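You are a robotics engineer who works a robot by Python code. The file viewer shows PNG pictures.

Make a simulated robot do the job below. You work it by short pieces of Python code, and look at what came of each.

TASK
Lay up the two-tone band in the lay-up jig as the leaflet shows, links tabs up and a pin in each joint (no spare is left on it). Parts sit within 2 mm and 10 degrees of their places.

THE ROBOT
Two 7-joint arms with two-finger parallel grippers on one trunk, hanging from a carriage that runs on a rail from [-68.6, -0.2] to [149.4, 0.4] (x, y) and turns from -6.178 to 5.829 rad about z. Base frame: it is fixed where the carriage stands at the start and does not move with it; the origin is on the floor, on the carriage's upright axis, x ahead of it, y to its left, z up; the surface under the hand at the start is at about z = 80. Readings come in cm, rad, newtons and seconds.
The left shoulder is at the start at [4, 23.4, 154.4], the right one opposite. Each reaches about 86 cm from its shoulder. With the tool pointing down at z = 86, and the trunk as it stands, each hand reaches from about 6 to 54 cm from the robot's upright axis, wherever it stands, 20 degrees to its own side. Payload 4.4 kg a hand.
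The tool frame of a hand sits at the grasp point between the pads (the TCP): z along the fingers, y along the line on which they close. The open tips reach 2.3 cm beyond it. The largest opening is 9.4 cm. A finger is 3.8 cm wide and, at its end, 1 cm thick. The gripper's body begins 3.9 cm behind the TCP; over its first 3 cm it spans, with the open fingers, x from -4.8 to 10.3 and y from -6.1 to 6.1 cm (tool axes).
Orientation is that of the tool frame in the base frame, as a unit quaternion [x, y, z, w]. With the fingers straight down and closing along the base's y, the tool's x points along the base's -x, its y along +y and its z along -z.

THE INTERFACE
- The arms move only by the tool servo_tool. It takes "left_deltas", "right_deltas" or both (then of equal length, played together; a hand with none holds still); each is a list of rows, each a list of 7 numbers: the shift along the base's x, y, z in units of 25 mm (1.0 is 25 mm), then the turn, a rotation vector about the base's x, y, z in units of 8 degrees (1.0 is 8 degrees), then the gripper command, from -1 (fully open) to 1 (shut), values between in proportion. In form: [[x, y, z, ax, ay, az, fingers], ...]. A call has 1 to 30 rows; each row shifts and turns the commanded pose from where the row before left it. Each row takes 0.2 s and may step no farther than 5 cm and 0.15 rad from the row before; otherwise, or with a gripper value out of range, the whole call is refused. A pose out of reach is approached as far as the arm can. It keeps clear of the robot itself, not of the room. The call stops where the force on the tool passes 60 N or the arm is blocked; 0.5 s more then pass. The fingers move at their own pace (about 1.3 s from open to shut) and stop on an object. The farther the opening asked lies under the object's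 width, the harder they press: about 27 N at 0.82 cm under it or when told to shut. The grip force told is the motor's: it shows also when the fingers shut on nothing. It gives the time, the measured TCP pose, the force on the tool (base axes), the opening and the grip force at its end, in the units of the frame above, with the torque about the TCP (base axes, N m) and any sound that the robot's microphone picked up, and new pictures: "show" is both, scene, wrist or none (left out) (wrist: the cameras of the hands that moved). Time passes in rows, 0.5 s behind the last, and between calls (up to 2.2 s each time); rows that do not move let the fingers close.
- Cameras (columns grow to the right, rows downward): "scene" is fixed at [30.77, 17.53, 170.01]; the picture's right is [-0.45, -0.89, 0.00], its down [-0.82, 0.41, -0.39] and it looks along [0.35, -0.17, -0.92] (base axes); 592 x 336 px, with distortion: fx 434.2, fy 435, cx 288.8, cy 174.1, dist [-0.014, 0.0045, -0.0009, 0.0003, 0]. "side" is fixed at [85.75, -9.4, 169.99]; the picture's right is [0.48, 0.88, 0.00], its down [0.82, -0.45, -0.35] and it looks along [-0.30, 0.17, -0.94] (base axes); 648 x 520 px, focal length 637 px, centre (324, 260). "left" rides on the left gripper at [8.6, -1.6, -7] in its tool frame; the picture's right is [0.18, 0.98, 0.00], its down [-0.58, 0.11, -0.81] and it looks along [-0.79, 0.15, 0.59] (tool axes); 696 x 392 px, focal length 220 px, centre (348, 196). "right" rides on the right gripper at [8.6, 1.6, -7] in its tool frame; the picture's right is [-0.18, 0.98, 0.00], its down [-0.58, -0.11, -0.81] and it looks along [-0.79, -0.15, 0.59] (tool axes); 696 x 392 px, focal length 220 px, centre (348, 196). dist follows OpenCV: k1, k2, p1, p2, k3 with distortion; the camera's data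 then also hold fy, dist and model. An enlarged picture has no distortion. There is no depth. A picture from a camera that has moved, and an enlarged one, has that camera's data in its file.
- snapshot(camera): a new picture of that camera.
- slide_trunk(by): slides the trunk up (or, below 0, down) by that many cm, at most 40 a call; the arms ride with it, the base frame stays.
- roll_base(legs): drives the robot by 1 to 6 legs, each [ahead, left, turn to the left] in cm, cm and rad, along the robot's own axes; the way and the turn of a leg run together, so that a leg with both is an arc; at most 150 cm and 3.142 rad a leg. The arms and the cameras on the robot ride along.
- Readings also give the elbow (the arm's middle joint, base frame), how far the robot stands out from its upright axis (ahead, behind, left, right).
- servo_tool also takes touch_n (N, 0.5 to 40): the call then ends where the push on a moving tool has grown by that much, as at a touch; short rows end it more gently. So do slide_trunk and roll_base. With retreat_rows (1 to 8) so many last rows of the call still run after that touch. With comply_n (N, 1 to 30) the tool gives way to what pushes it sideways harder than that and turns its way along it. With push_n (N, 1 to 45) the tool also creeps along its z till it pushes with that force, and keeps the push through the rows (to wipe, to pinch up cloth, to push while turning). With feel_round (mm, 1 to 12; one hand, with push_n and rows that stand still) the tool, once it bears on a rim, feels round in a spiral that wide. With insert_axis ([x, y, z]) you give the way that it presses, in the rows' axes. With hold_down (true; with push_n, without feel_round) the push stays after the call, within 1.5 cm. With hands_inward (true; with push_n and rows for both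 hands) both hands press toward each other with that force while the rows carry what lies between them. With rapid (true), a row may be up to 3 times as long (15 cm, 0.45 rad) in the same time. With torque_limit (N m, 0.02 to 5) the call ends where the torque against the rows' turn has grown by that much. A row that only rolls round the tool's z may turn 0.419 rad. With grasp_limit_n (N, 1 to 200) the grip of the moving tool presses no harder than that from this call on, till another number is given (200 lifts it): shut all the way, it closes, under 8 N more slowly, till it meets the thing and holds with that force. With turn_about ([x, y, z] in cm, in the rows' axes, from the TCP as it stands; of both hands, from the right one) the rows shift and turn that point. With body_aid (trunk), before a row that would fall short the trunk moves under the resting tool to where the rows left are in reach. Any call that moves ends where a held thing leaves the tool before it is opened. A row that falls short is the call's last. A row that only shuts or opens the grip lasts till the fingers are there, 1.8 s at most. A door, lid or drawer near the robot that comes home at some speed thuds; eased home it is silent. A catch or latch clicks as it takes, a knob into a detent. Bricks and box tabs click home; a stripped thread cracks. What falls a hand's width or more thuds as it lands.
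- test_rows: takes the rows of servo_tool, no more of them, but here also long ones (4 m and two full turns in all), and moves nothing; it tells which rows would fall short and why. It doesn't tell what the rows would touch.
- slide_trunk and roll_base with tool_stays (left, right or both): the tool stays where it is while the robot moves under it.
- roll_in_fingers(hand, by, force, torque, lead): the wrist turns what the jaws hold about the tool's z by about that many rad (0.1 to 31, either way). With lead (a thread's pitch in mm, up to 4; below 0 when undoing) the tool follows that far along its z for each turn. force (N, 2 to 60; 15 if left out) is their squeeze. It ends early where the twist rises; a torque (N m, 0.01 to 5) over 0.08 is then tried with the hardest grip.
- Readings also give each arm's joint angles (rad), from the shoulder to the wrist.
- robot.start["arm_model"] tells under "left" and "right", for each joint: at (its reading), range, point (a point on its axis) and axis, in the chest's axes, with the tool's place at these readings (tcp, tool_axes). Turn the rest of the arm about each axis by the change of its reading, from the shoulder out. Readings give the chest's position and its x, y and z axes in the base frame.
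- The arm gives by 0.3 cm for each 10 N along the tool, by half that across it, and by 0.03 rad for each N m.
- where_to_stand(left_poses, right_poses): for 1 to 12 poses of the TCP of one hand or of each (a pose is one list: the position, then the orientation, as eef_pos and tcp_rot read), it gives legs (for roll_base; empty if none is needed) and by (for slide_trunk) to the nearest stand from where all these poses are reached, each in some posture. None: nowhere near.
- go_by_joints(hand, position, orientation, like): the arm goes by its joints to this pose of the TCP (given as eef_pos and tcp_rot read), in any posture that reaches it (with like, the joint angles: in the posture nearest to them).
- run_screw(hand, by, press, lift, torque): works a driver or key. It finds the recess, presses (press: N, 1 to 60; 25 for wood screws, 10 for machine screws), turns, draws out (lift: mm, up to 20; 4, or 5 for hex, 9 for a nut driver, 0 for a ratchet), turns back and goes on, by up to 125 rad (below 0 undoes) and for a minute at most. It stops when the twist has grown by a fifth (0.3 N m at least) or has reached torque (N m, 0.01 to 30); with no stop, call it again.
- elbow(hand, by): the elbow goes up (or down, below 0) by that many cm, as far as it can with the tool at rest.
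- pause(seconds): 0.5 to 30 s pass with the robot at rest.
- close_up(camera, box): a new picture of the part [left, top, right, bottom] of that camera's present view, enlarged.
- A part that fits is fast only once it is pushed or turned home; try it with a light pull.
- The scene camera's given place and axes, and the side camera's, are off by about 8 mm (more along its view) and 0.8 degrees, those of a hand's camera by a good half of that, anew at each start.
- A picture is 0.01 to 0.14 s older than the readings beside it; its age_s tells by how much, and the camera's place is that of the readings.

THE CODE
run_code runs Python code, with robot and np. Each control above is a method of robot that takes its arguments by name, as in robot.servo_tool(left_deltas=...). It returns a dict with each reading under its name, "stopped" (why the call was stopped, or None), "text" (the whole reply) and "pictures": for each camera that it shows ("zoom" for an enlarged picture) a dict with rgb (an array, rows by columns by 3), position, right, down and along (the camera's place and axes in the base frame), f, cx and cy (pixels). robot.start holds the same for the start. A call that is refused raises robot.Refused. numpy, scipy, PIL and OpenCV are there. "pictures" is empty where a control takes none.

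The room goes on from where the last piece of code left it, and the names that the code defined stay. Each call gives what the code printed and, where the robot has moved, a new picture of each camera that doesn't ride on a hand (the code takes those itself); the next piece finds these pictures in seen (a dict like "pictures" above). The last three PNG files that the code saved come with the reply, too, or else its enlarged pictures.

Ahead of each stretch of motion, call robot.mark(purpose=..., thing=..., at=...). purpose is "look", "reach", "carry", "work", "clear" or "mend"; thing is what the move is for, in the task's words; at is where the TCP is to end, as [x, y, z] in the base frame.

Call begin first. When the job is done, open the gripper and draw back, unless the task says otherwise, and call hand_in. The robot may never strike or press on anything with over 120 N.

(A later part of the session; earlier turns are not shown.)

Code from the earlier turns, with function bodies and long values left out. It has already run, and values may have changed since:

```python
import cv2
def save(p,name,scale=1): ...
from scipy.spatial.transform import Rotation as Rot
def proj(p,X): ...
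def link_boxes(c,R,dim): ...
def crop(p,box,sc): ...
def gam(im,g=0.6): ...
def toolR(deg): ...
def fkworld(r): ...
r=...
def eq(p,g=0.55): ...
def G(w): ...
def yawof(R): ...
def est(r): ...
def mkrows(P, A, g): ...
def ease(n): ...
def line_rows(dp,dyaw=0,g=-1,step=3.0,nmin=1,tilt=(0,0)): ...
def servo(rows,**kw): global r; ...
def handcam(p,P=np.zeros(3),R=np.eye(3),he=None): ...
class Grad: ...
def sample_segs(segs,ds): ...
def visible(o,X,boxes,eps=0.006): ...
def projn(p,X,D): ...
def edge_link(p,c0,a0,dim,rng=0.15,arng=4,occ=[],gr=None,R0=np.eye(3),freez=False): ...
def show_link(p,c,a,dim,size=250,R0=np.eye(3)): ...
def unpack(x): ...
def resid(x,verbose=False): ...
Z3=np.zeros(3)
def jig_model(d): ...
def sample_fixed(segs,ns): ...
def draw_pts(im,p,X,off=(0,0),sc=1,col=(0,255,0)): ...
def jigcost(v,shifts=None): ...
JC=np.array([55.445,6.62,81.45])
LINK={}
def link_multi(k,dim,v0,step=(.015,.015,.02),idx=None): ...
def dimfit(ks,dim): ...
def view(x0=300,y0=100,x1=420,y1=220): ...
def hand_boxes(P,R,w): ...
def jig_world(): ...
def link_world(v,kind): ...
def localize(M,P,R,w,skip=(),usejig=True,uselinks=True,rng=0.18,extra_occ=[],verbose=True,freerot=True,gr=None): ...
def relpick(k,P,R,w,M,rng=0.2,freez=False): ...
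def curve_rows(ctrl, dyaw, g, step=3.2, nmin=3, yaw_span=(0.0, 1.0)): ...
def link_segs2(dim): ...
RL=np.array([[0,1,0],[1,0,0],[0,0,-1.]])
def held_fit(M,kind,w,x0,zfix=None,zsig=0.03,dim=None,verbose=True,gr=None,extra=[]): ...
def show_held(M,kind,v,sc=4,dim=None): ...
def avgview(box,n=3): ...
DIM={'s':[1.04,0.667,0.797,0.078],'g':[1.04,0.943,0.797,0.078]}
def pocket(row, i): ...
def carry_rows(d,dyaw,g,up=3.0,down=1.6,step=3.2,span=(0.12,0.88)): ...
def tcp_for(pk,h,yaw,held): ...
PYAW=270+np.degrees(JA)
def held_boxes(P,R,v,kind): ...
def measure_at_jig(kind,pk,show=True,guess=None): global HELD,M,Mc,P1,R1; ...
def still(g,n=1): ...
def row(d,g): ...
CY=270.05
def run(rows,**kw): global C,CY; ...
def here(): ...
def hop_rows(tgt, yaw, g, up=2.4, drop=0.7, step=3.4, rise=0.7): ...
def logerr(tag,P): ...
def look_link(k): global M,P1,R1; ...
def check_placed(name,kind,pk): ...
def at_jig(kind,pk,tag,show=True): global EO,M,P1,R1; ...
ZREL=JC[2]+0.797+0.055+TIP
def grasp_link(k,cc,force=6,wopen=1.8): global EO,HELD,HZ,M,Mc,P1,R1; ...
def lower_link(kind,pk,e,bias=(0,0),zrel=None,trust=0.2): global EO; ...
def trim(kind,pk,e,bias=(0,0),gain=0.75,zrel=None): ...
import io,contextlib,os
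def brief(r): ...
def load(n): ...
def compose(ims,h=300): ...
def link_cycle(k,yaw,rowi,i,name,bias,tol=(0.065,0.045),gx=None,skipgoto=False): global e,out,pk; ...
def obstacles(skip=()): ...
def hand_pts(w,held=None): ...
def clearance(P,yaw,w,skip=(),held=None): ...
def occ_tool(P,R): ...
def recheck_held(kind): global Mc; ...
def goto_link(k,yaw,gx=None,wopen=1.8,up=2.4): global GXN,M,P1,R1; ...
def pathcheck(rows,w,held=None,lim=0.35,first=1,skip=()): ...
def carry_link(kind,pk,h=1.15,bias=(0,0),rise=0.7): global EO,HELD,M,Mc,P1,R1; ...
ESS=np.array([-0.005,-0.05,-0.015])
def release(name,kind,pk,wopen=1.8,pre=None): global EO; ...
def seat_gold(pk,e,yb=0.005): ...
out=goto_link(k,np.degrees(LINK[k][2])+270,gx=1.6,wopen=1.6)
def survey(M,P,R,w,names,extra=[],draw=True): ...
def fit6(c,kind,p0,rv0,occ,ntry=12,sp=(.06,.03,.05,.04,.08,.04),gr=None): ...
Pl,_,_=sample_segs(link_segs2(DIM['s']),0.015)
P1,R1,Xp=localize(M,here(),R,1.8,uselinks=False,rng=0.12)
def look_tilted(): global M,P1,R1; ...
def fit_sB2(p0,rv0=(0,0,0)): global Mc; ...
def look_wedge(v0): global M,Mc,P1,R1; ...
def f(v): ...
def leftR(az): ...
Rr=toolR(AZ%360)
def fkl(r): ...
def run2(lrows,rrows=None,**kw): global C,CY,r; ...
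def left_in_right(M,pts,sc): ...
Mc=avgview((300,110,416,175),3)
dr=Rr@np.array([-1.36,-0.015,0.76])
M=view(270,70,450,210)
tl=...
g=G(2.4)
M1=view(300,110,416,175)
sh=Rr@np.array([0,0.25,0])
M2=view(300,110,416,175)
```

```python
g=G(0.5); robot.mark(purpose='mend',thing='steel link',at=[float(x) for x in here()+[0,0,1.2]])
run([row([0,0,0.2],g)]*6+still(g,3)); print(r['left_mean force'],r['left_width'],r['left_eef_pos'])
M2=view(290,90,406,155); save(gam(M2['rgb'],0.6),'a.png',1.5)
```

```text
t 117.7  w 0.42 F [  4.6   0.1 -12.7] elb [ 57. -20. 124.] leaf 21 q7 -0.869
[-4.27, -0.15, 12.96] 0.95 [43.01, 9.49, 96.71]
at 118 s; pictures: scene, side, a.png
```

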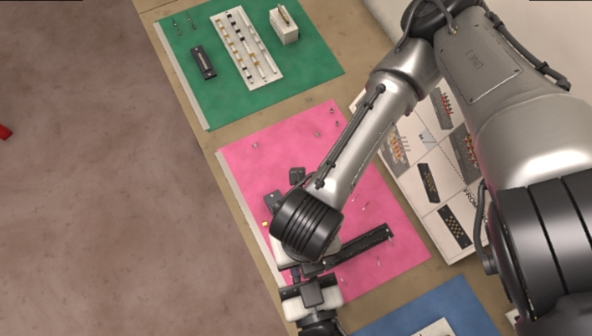

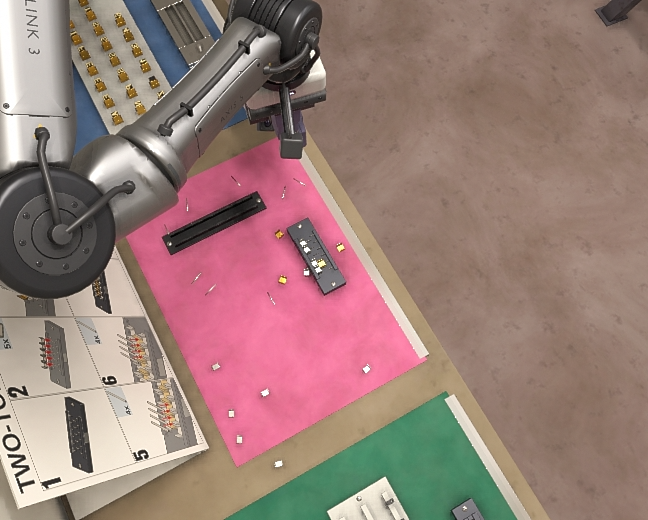

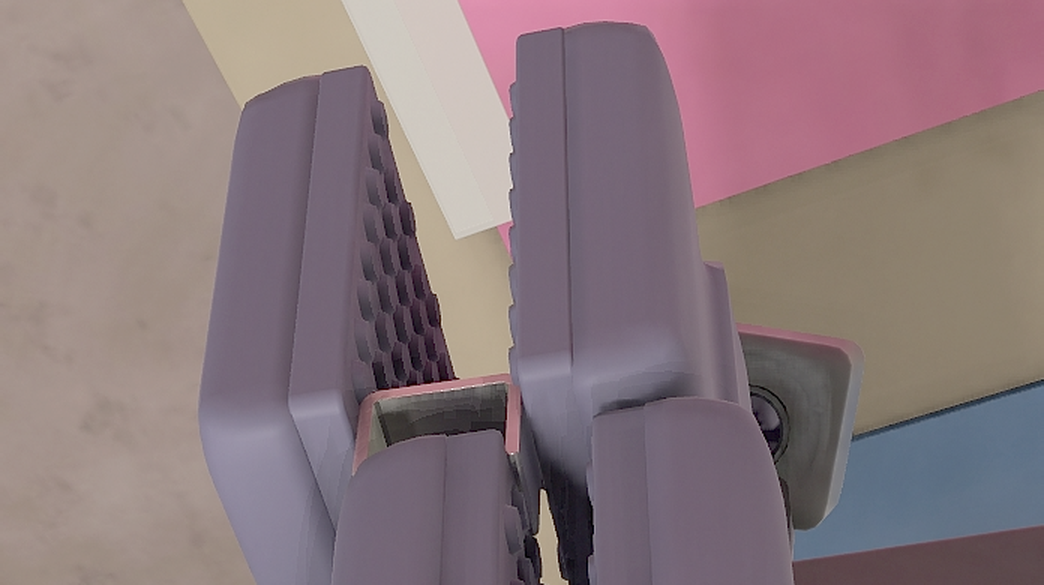

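```python
run([row([0.12,0,0.2],g)]*4+[row([0.08,0,0.2],g)]+still(g,3)); print(r['left_mean force'],r['left_width'],r['left_eef_pos'])
M2=view(290,90,406,155); save(gam(M2['rgb'],0.6),'a.png',1.5)
```

```text
t 119.4  w 0.39 F [ 0.6 -0.1  0.3] elb [ 58. -20. 125.] leaf 22 q7 -0.853
[-0.2, -0.02, 0.23] 0.95 [42.88, 9.66, 96.29]
at 119 s; pictures: scene, side, a.png
```

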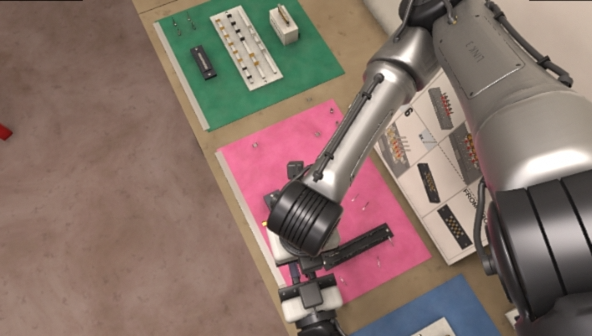

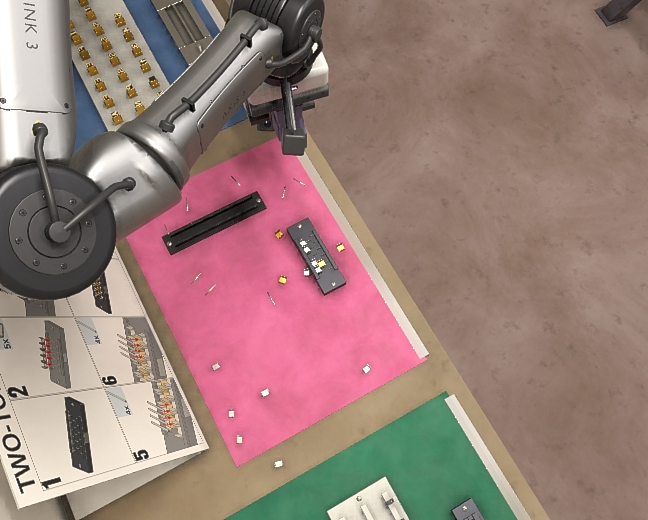

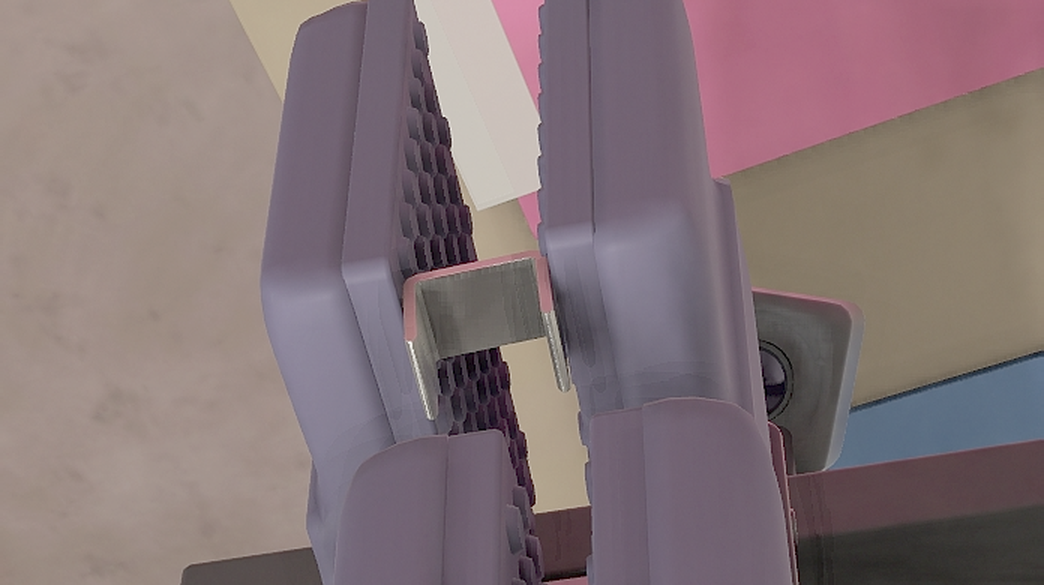

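```python
def link_in_tool(p0,kind='s',ntry=10,sp=(.12,.06,.12,.03,.03,.03)):
    global Mc
    Mc=avgview((295,95,411,160) if p0[2]>3.6 else (300,110,416,175),3); T=toolR(270); cw=handcam(Mc,Z3,T)
    outs=fit6(cw,kind,T@np.array(p0),[0,0,0],hand_boxes(Z3,T,r['right_width']+0.1),ntry=ntry,sp=sp)
    for v,s in outs[:3]: print('link in tool',v[:3]@T,np.degrees(v[3:]).round(1),round(s,3))
    v=outs[0][0]; vt=np.r_[v[:3]@T,Rot.from_matrix(T.T@Rot.from_rotvec(v[3:]).as_matrix()@(T@RL)@RL.T@np.eye(3)@T.T@T).as_rotvec()*0]
    R=Rot.from_rotvec(v[3:]).as_matrix(); uv=proj(cw,v[:3]+[0,0,0.4])[0]; im,off=crop(Mc,[uv[0]-100,uv[1]-80,uv[0]+100,uv[1]+80],3); im=gam(im,0.6); X=Pl@R.T+v[:3]
    for u in (proj(cw,X[visible(cw['position'],X,link_boxes(v[:3],R,DIM[kind]))])-off)*3: cv2.circle(im,(int(u[0]),int(u[1])),1,(0,255,0),-1)
    save(im,'a.png'); return v[:3]@T,v[3:]
pt,rt=link_in_tool([1.0,-0.6,4.85],ntry=25,sp=(.2,.1,.2,.03,.03,.03))
```

```text
link in tool [ 0.968 -0.637  4.844] [ 2.1 -5.2 -0.3] -0.83
link in tool [ 0.986 -0.633  4.818] [ 2.  -5.3 -0.3] -0.829
link in tool [ 0.983 -0.635  4.826] [ 1.8 -5.3 -0.4] -0.829
at 119 s; pictures: a.png
```

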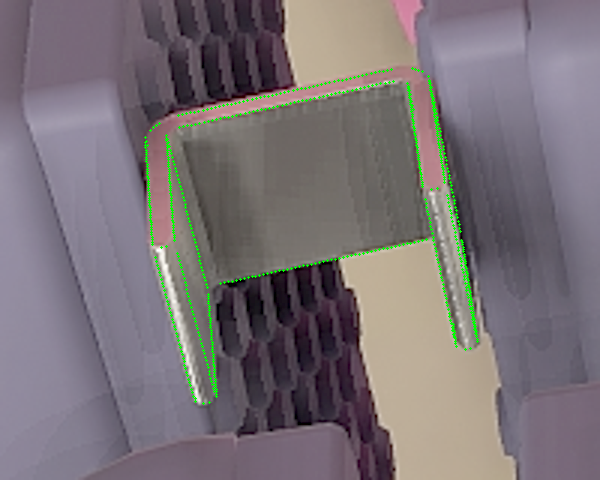

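```python
dr=Rr@np.array([-0.47,-0.57,1.95]); g=G(1.8); robot.mark(purpose='mend',thing='steel link',at=[float(x) for x in here()+dr])
run([row(dr*[0.3,0.3,0.05],g),row(dr*[0.4,0.4,0.1],g),row(dr*[0.3,0.3,0.1],g),row(dr*[0,0,0.15],g),row(dr*[0,0,0.3],g),row(dr*[0,0,0.2],g),row(dr*[0,0,0.1],g)]+still(g,3))
pt,rt=link_in_tool([1.45,-0.065,2.88],ntry=14,sp=(.06,.04,.06,.03,.05,.03))
```

```text
t 121.5  w 1.77 F [ 0.1 -0.4  0.1] elb [ 57. -19. 123.] leaf 21 q7 -0.88
link in tool [ 1.477 -0.103  2.884] [ 1.2 -4.6  0.3] -0.835
link in tool [ 1.481 -0.102  2.879] [ 1.2 -4.6  0.3] -0.835
link in tool [ 1.475 -0.103  2.886] [ 1.3 -4.6  0.3] -0.835
at 122 s; pictures: scene, side, a.png
```

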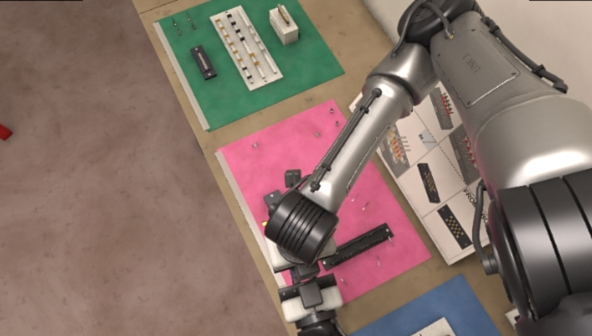

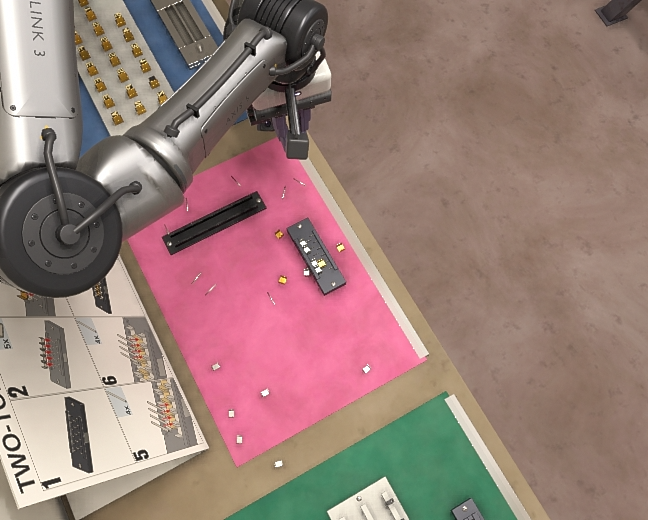

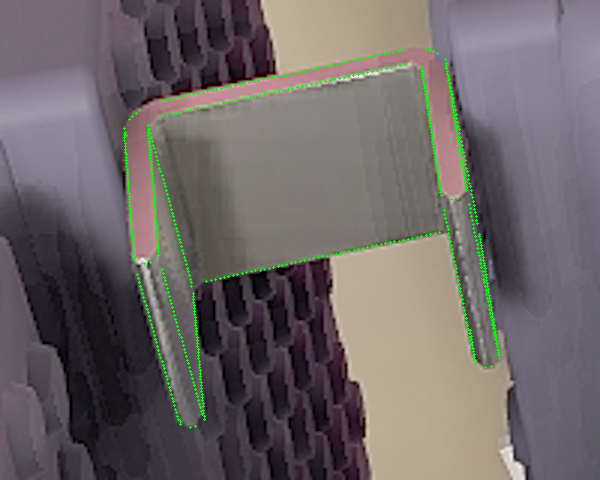

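```python
run([row(Rr@np.array([0,-0.035,0.02]),g)]+still(g,1)+still(1,1),grasp_limit_n=6); print('grip',r['right_grasp_force'])
assert 0.97<r['right_width']<1.12 and r['right_grasp_force']>3
run2(still(G(2.4),1)); print('grip',r['right_grasp_force'])
Mc=avgview((300,110,416,175),4); w=r['right_width']
vs=[held_fit(Mc,'s',w,[1.46+dx,-0.05,2.87-dx*1.25,0.07,0,0]) for dx in(-0.04,0,0.04)]
HELD=np.mean(vs,0); HZ=HELD[2]; save(show_held(Mc,'s',HELD,3),'a.png')
```

```text
t 122.8  w 1.0 F [0.1 0.1 0.2] elb [ 57. -19. 123.] leaf 21 q7 -0.88
grip 6.0
t 123.8  w 1.0 F [-0.3  0.6 -0.1] elb [ 57. -19. 123.] leaf 21 q7 -0.88
left [42.88, 9.65, 96.29] w 2.35 grip 0.0 F [-0.11, -0.41, 0.11] elb [-0.54, 24.39, 109.25] zc 140.55
grip 5.8
held base [ 1.439 -0.043  2.92 ] rot [ 3.5 -1.3  0.3] score 0.828
held base [ 1.441 -0.043  2.917] rot [ 3.5 -1.3  0.3] score 0.828
held base [ 1.435 -0.045  2.925] rot [ 3.5 -1.3  0.4] score 0.828
at 124 s; pictures: scene, side, a.png
```

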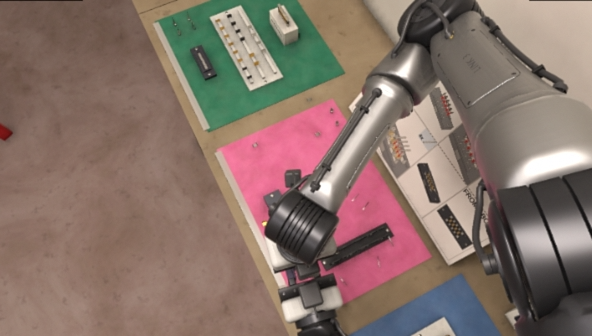

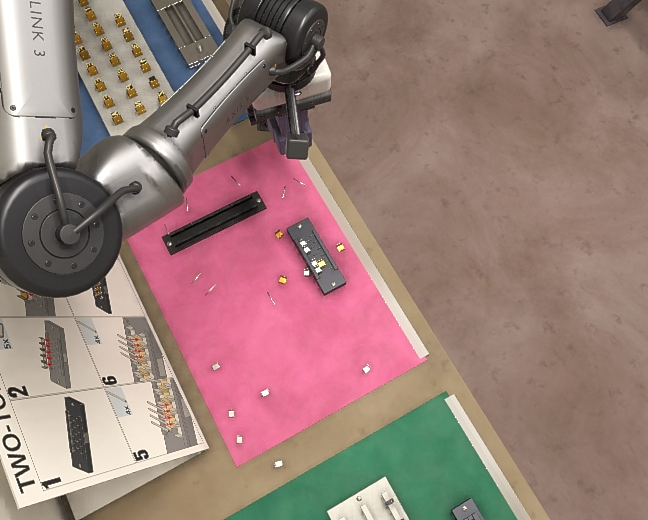

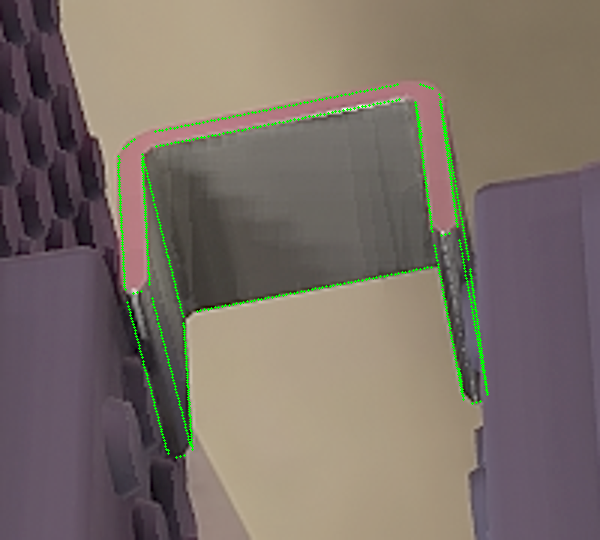

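```python
HZ=2.895; HELD[0]+=(HELD[2]-HZ)*0.79; HELD[2]=HZ
pk=pocket(-1,2); EO=ESS.copy(); tgt=tcp_for(pk+[0,-0.015,0],1.15,PYAW,HELD); d=tgt-here()
rrows=[row([0.3,0,0.5],1)]+curve_rows([[7,0,0],[d[0]-0.3,d[1],-4],[d[0]-0.3,d[1],d[2]-0.5+0.8]],PYAW-CY,1,step=3.0,nmin=12,yaw_span=(0.1,0.97))+[row([0,0,-0.55],1),row([0,0,-0.25],1)]+still(1,1)
n=len(rrows); t=np.r_[ease(n-2),1,1][:,None]; e_=np.array([-24,24,6.])
B=3*t*(1-t)**2*np.array([-9,2,0.])+3*t*t*(1-t)*np.array([-18,14,4.])+t**3*e_
lrows=mkrows(B,t*np.array([0,0,25.]),G(2.4))
tr=robot.test_rows(left_deltas=lrows,right_deltas=rrows); print(n,tr['text']); assert 'every row' in tr['text']
pathcheck(rrows,1.04,HELD,lim=0.2)
robot.mark(purpose='carry',thing='steel link',at=[float(tgt[0]),float(tgt[1]),84.6])
run2(lrows,rrows); print([l for l in r['text'].split('\n') if 'reach' in l])
Mc=avgview((300,110,416,175),3); HELD=held_fit(Mc,'s',r['right_width'],HELD,zfix=HZ,zsig=0.015); held_fit(Mc,'s',r['right_width'],HELD)
e=at_jig('s',pk,'hover'); im=survey(M,P1,R1,r['right_width'],['sB0','sB1','sB3','sB4','gP3'],held_boxes(P1,R1,HELD,'s'))
```

```text
16 every row is in reach
path rows 16 least clearance (0.39, 'sB1', np.float64(15.0))
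t 127.1  w 1.0 F [ 1.  -0.1  1.1] elb [ 47. -22. 114.] leaf 15 q7 -0.202
left [19.05, 33.56, 102.26] w 2.35 grip 0.0 F [-0.5, -0.9, -0.4] elb [-27.91, 31.94, 111.05] zc 140.3
[]
held base [ 1.464 -0.036  2.892] rot [ 3.2 -1.6  0.4] score 0.837
held base [ 1.484 -0.03   2.865] rot [ 3.  -1.8  0.2] score 0.839
loc n 2068 shift [-0.145 -0.045  0.06 ] rot(deg) [ 0.02  -0.001 -0.015] score 0.60
err vs command hover [-0.15  -0.095  0.045]
hover tcp [55.255  7.144 85.555] yaw 269.82 tilt [-0.16 -0.14] part rel place [-0.169 -0.072  1.217]
sB0 [-0.28  0.37] yaw 0.5 score 0.72
sB1 [-0.12  0.18] yaw -0.4 score 0.76
sB3 [0.38 0.06] yaw -0.5 score 0.77
sB4 [ 0.16 -0.02] yaw -0.2 score 0.80
gP3 [-0.13  0.13] yaw -0.0 score 0.80
at 127 s; pictures: scene, side, a.png
```

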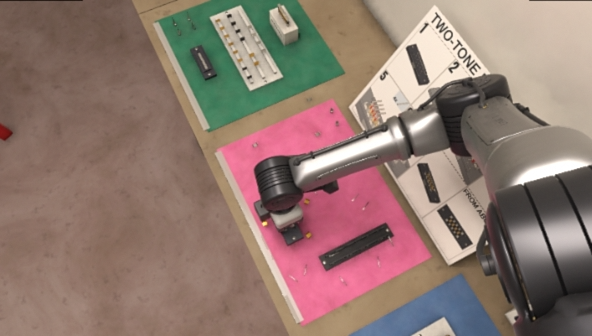

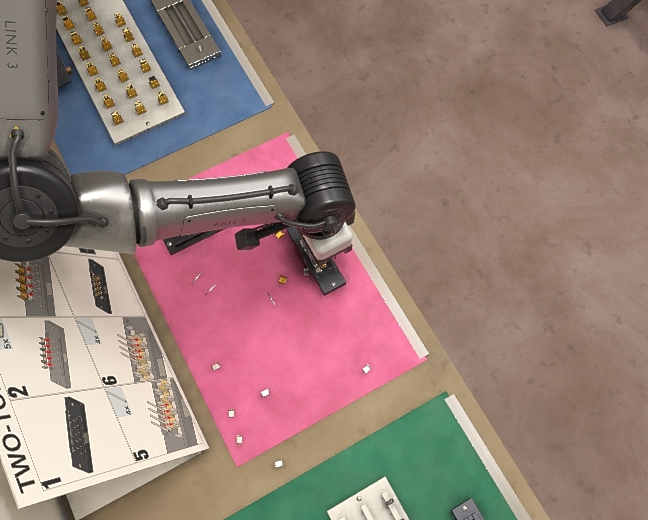

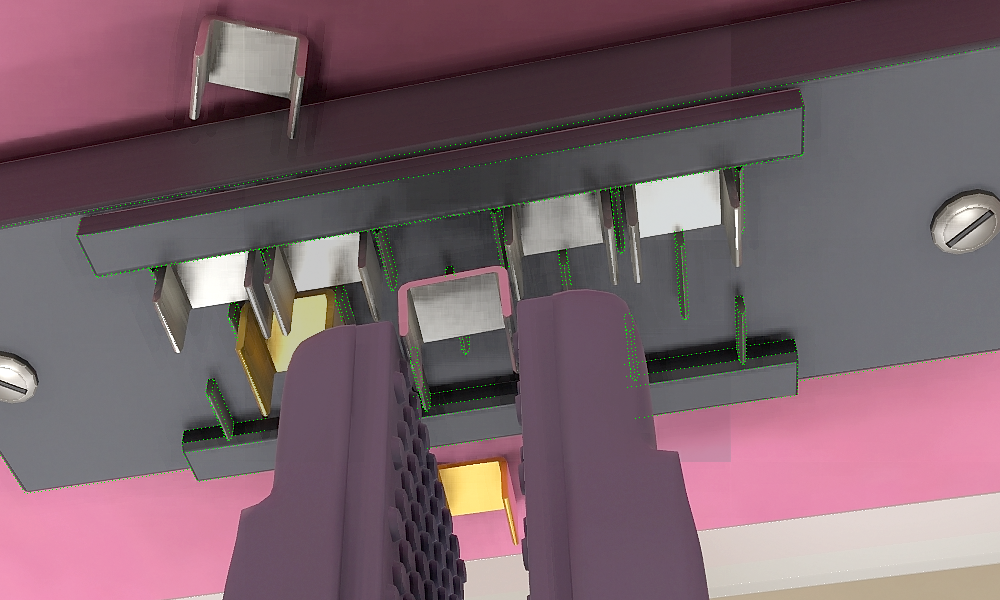

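```python
def step_to(kind,pk,e,bias,h,gain=0.6,nstill=3,tag='step'):
    d=np.array([(bias[0]-e[0])*gain,(bias[1]-e[1])*gain,h-e[2]])
    n=1 if abs(d[2])<0.12 else 2 if abs(d[2])<0.35 else 3
    fr={1:[1],2:[0.5,0.5],3:[0.35,0.45,0.2]}[n]
    run([row([d[0]*(i==0),d[1]*(i==0),d[2]*f],1) for i,f in enumerate(fr)]+still(1,nstill))
    F=np.array(r['right_mean force']); e=at_jig(kind,pk,tag); assert np.linalg.norm(F)<1.7,'contact'
    return e
e=step_to('s',pk,e,(0,-0.015),0.98,gain=0.65)
assert abs(e[0])<0.08 and abs(e[1]+0.015)<0.08
e=step_to('s',pk,e,(0,-0.015),ZREL-JC[2]-HZ+0.01,gain=0.5)
```

```text
t 128.2  w 1.0 F [ 0.3 -0.4 -0.2] elb [ 47. -22. 114.] leaf 14 q7 -0.209
loc n 2031 shift [ 0.062  0.033 -0.043] rot(deg) [ 0.  0. -0.] score 0.62
err vs command step [-0.088 -0.062  0.003]
step tcp [55.427  7.214 85.276] yaw 269.84 tilt [-0.08 -0.08] part rel place [0.008 0.001 0.936]
t 129.5  w 1.0 F [0. 0. 0.] elb [ 47. -22. 114.] leaf 14 q7 -0.216
loc n 1882 shift [0.024 0.004 0.061] rot(deg) [ 0.021 -0.017  0.015] score 0.62
err vs command step [-0.065 -0.058  0.064]
step tcp [55.446  7.21  84.668] yaw 269.85 tilt [-0.15 -0.14] part rel place [ 0.025 -0.006  0.33 ]
at 130 s; pictures: scene, side, a.png
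```

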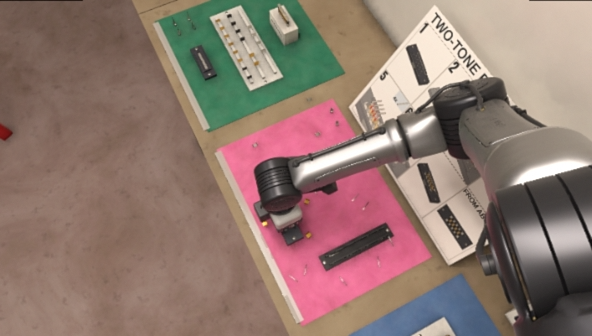

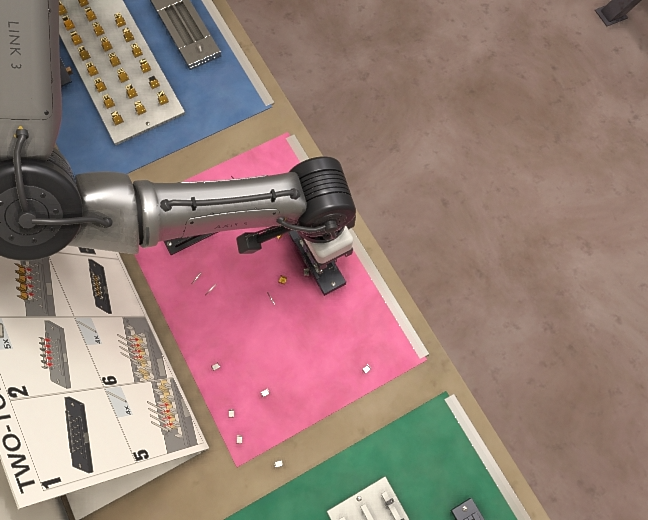

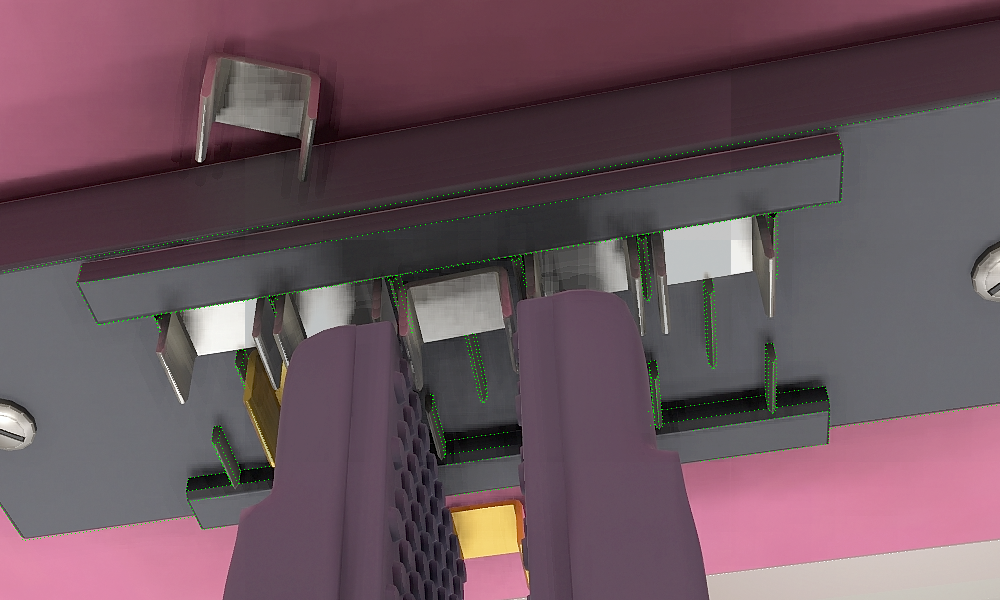

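```python
ESS=np.array([-0.04,-0.055,0.005])
print(release('sB2','s',pk,pre=[-0.01,-0.008,-0.035]))
```

```text
t 130.4  w 1.83 F [-0.5  0.8 -0.2] elb [ 47. -22. 114.] leaf 14 q7 -0.218
loc n 1873 shift [ 0.007 -0.019 -0.027] rot(deg) [-0.037  0.01   0.06 ] score 0.61
placed sB2 offset mm [0.39 0.49 0.  ] yaw -2.5 score 0.67
(array([0.039, 0.049, 0.   ]), np.float64(0.6692534879156754))
at 130 s; pictures: scene, side, b.png
```

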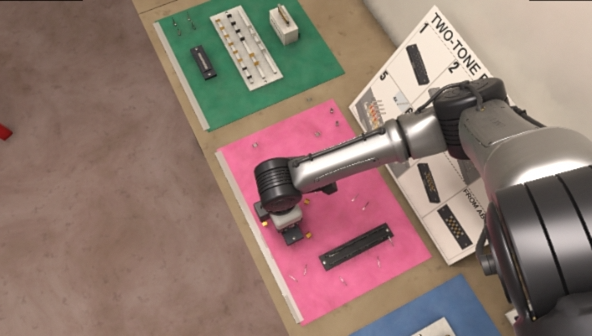

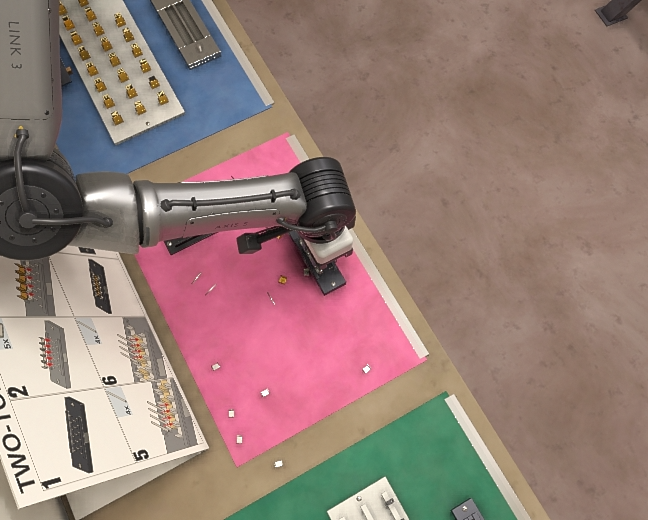

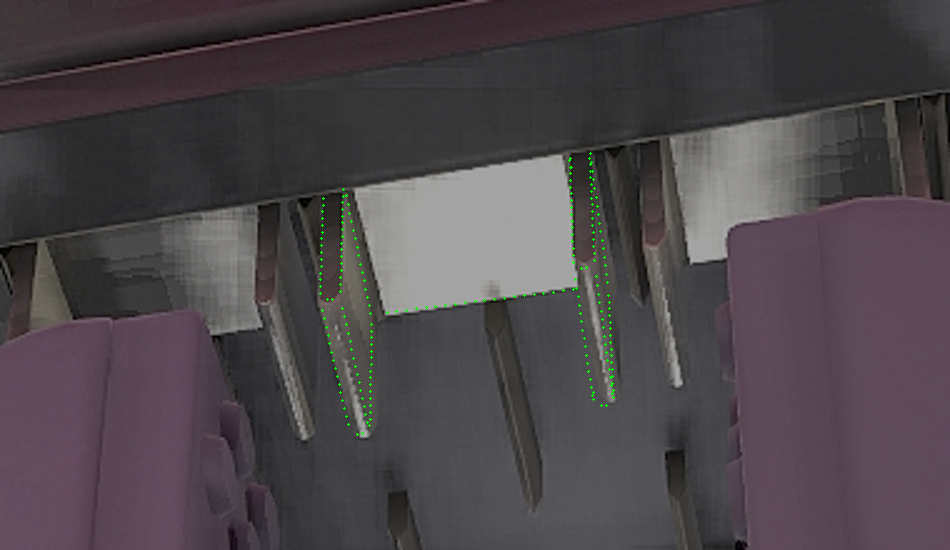

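```python
GD=0.19
def gold_down(pk,e):
    if abs(e[0])>0.08 or abs(e[1]-0.13)>0.07: e=step_to('g',pk,e,(0,0.13),0.98,gain=0.6)
    e=step_to('g',pk,e,(0,0.13),0.46,gain=0.3,nstill=2)
    e=step_to('g',pk,e,(0,0.0),0.40,gain=0.75)
    hrel=ZREL-JC[2]-HZ
    for t in range(3):
        if abs(e[1])<0.035 and abs(e[0])<0.07 and e[2]<hrel+0.05: break
        e=step_to('g',pk,e,(0,0.0),hrel+0.01 if abs(e[1])<0.06 else e[2],gain=0.45)
    v=recheck_held('g'); print('held change',v[:3]-HELD[:3],np.degrees(v[3:]-HELD[3:]))
    return e,v
def gold_cycle(k,yaw,i,gx=1.38,rise=1.5,wopen=1.8):
    global pk,e,out
    ims=[]
    out=goto_link(k,yaw,gx=gx,wopen=wopen); ims.append(load('a.png')[:,-432:])
    cc,a,s=out; assert s>0.62 and np.linalg.norm(cc[:2]-LINK[k][:2])<0.1
    grasp_link(k,cc,wopen=wopen); pk=pocket(0,i); e=carry_link('g',pk,bias=(0,0.13),rise=rise); ims.append(load('b.png'))
    assert max(abs(e[0]),abs(e[1]-0.13))<0.25 and np.abs(np.degrees(HELD[3:])).max()<6
    e,v=gold_down(pk,e); ims.append(load('b.png'))
    if abs(e[1])<0.04 and abs(e[0])<0.08 and np.abs(np.degrees(v[3:]-HELD[3:])).max()<3:
        release('gP%d'%i,'g',pk); ims.append(load('b.png'))
    else: print('NOT RELEASED')
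    compose(ims,280)
gold_cycle('g2',PYAW,2,rise=2.0)
```

```text
path rows 7 least clearance (0.73, 'gP3', np.float64(1.0))
t 132.1  w 1.83 F [0.  0.  0.5] elb [ 48. -17. 112.] leaf 17 q7 -0.209
loc n 3957 shift [ 0.022 -0.015 -0.008] rot(deg) [-0.05   0.073  0.068] score 0.62
err vs command pre [-0.06  -0.076 -0.038]
link [55.954 10.663 80.261] map [55.959 10.668] yaw 0.2 score 0.79 in tool [ 1.349 -0.037  3.959]
t 134.0  w 1.03 F [ 0.  -0.1  0.1] elb [ 48. -17. 111.] leaf 17 q7 -0.22
loc n 3742 shift [-0.026  0.012  0.053] rot(deg) [0.001 0.001 0.024] score 0.61
err vs command grasp [-0.076 -0.053  0.037]
held base [1.355 0.013 2.964] rot [-0.8 -0.8  0.2] score 0.828
held base [1.37  0.016 2.946] rot [-1.  -0.2  0.2] score 0.828
HZ 2.96436648651236 width 1.03
path rows 7 least clearance (0.38, 'gP3', np.float64(7.0))
t 135.8  w 1.03 F [ 0.  -0.3 -0.5] elb [ 48. -21. 114.] leaf 15 q7 -0.215
held base [1.351 0.013 2.963] rot [-0.9 -0.4 -0. ] score 0.791
loc n 2157 shift [-0.052  0.     0.016] rot(deg) [-0.014  0.03  -0.01 ] score 0.60
err vs command hover [-0.092 -0.055  0.021]
hover tcp [56.003  8.106 85.58 ] yaw 269.83 tilt [-0.19 -0.18] part rel place [-0.069  0.125  1.171]
t 136.9  w 1.03 F [ 0.4 -0.5 -0.3] elb [ 47. -21. 114.] leaf 15 q7 -0.223
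loc n 2115 shift [-0.003  0.005 -0.045] rot(deg) [ 0.022 -0.002  0.038] score 0.63
err vs command step [-0.095 -0.05  -0.024]
step tcp [56.02   8.112 84.824] yaw 269.88 tilt [-0.16 -0.14] part rel place [-0.049  0.133  0.415]
t 137.8  w 1.03 F [ 0.4 -0.2  0.1] elb [ 48. -21. 114.] leaf 15 q7 -0.225
loc n 2099 shift [ 0.011 -0.047  0.056] rot(deg) [0.02  0.025 0.046] score 0.62
err vs command step [-0.084 -0.097  0.032]
step tcp [56.068  7.966 84.865] yaw 269.88 tilt [-0.19 -0.14] part rel place [-0.002 -0.014  0.456]
t 138.9  w 1.03 F [ 0.2 -0.2  0.4] elb [ 47. -21. 114.] leaf 15 q7 -0.227
loc n 2080 shift [ 0.002 -0.006  0.061] rot(deg) [0.001 0.021 0.05 ] score 0.62
err vs command step [-0.082 -0.103  0.093]
step tcp [56.071  7.966 84.668] yaw 269.89 tilt [-0.18 -0.16] part rel place [ 0.001 -0.014  0.259]
t 139.8  w 1.03 F [0.  0.3 2.1] elb [ 47. -21. 114.] leaf 15 q7 -0.227
loc n 2081 shift [0.01  0.026 0.009] rot(deg) [-0.003 -0.026  0.001] score 0.63
err vs command step [-0.073 -0.077  0.102]
step tcp [56.08   7.998 84.616] yaw 269.84 tilt [-0.14 -0.16] part rel place [0.011 0.018 0.207]
Traceback (most recent call last):
  File "code89", line 24, in <module>
    gold_cycle('g2',PYAW,2,rise=2.0)
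    ~~~~~~~~~~^^^^^^^^^^^^^^^^^^^^^^
  File "code89", line 19, in gold_cycle
    e,v=gold_down(pk,e); ims.append(load('b.png'))
        ~~~~~~~~~^^^^^^
  File "code89", line 9, in gold_down
    e=step_to('g',pk,e,(0,0.0),hrel+0.01 if abs(e[1])<0.06 else e[2],gain=0.45)
  File "code87", line 6, in step_to
    F=np.array(r['right_mean force']); e=at_jig(kind,pk,tag); assert np.linalg.norm(F)<1.7,'contact'
                                                                     ^^^^^^^^^^^^^^^^^^^^^
AssertionError: contact
at 140 s; pictures: scene, side, b.png, a.png
```

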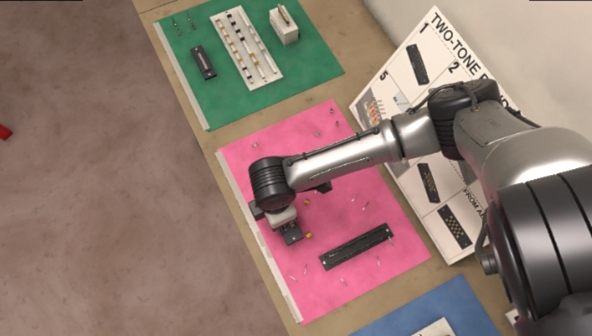

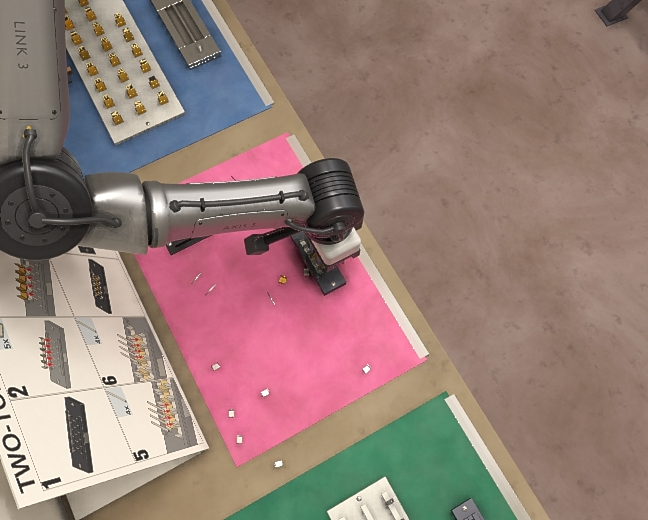

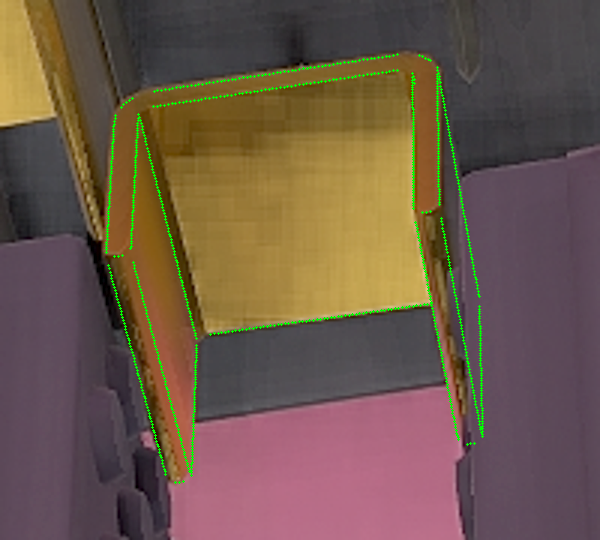

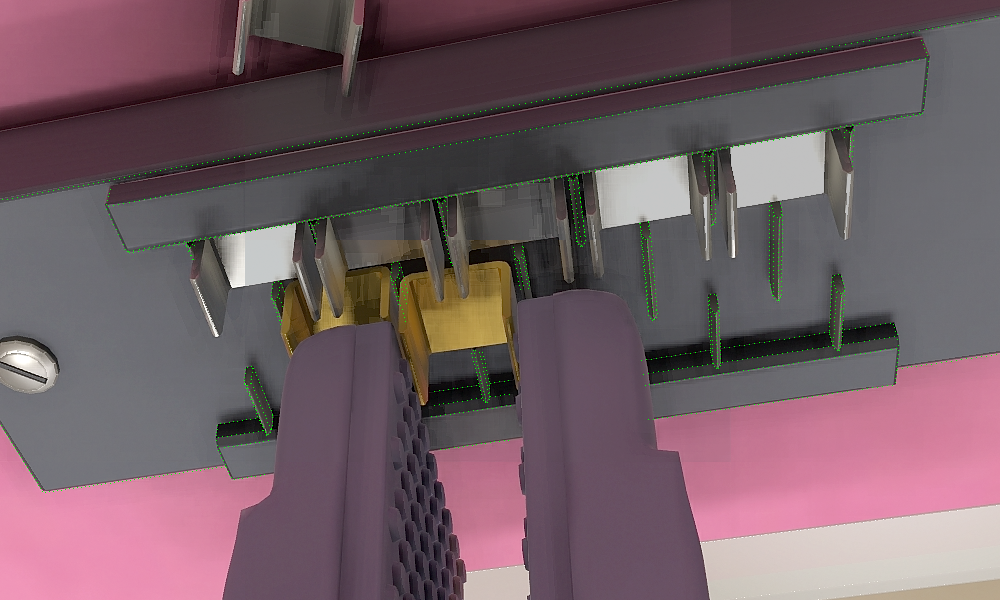

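```python
v=recheck_held('g'); print('held change',v[:3]-HELD[:3],np.degrees(v[3:]-HELD[3:]))
v2=held_fit(Mc,'g',1.03,v,extra=occ_tool(P1,R1))
Mc=avgview((300,105,416,170),4); im=survey(Mc,P1,R1,1.03,['sB2','sB3','gP3'],held_boxes(P1,R1,HELD,'g'))
save(gam(Mc['rgb'],0.6)[30:330,100:500],'a.png',3); os.remove('b.png')
```

```text
held base [1.365 0.005 2.96 ] rot [-0.9  2.4  0.1] score 0.798
held change [ 0.014 -0.007 -0.003] [-0.004  2.779  0.063]
held base [1.429 0.019 2.882] rot [-0.9  2.3 -0. ] score 0.808
sB2 [0.2  0.19] yaw -1.4 score 0.78
sB3 [ 0.28 -0.04] yaw -0.2 score 0.76
gP3 [-0.15  0.16] yaw -0.6 score 0.80
at 140 s; pictures: a.png
```

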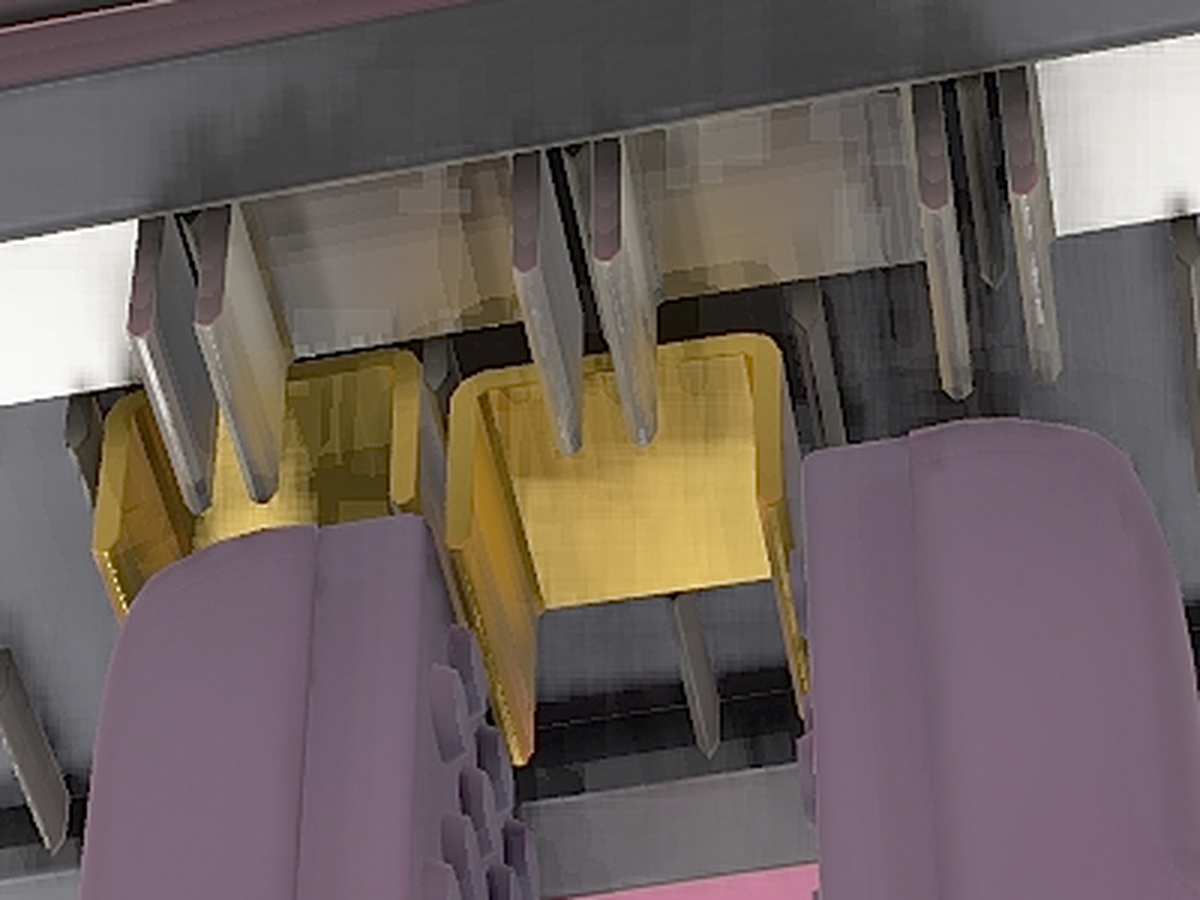

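```python
import inspect
e=at_jig('g',pk,'chk'); v=recheck_held('g'); print(v)
```

```text
loc n 2104 shift [ 0.     0.001 -0.002] rot(deg) [ 0.01  -0.014  0.008] score 0.63
err vs command chk [-0.073 -0.076  0.1  ]
chk tcp [56.08   7.999 84.614] yaw 269.85 tilt [-0.15 -0.15] part rel place [0.011 0.019 0.205]
held base [1.364 0.003 2.961] rot [-0.8  2.4 -0. ] score 0.798
[ 1.364  0.003  2.961 -0.013  0.042 -0.   ]
at 140 s; pictures: a.png, b.png
```

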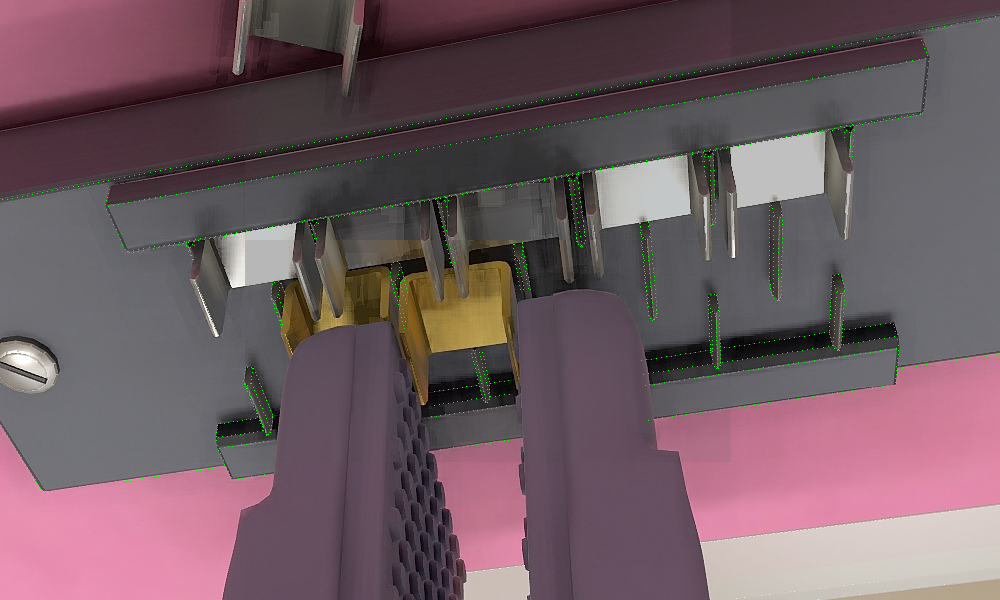

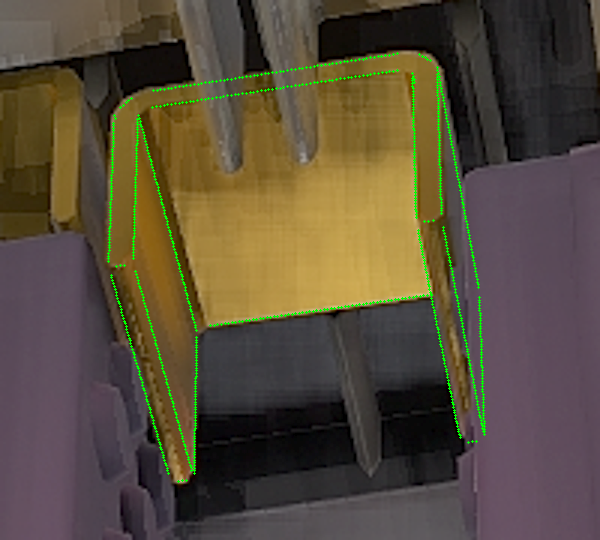

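```python
HZ=2.895; HELD=held_fit(Mc,'g',r['right_width'],[1.42,0.015,2.89,-0.013,0.04,0],zfix=HZ,zsig=0.015,extra=occ_tool(P1,R1))
robot.mark(purpose='carry',thing='gold link',at=[56.08,8.05,84.6])
run([row([0,0.02,0.10],1),row([0,0.03,0.0],1)]+still(1,3))
print(r['right_mean force']); e=at_jig('g',pk,'chk'); v=recheck_held('g'); print(v, P1+R1@v[:3]-pk)
v2=held_fit(Mc,'g',r['right_width'],v,extra=occ_tool(P1,R1)); print(P1+R1@v2[:3]-pk)
```

```text
held base [1.42  0.017 2.893] rot [-0.9  2.3  0. ] score 0.805
t 140.9  w 1.03 F [ 0.2 -0.2 -0.1] elb [ 48. -21. 114.] leaf 15 q7 -0.227
[0.24, -0.18, -0.1]
loc n 2106 shift [ 0.043  0.019 -0.109] rot(deg) [ 0.033 -0.036  0.003] score 0.62
err vs command chk [-0.03  -0.057 -0.009]
chk tcp [56.123  8.068 84.606] yaw 269.84 tilt [-0.13 -0.13] part rel place [0.051 0.02  0.266]
held base [1.42  0.015 2.895] rot [-0.7  2.3 -0.1] score 0.804
[ 1.42   0.015  2.895 -0.012  0.04  -0.001] [0.053 0.021 0.264]
held base [1.422 0.015 2.892] rot [-0.7  2.3 -0.1] score 0.805
[0.052 0.019 0.267]
at 141 s; pictures: scene, side, a.png, b.png
```

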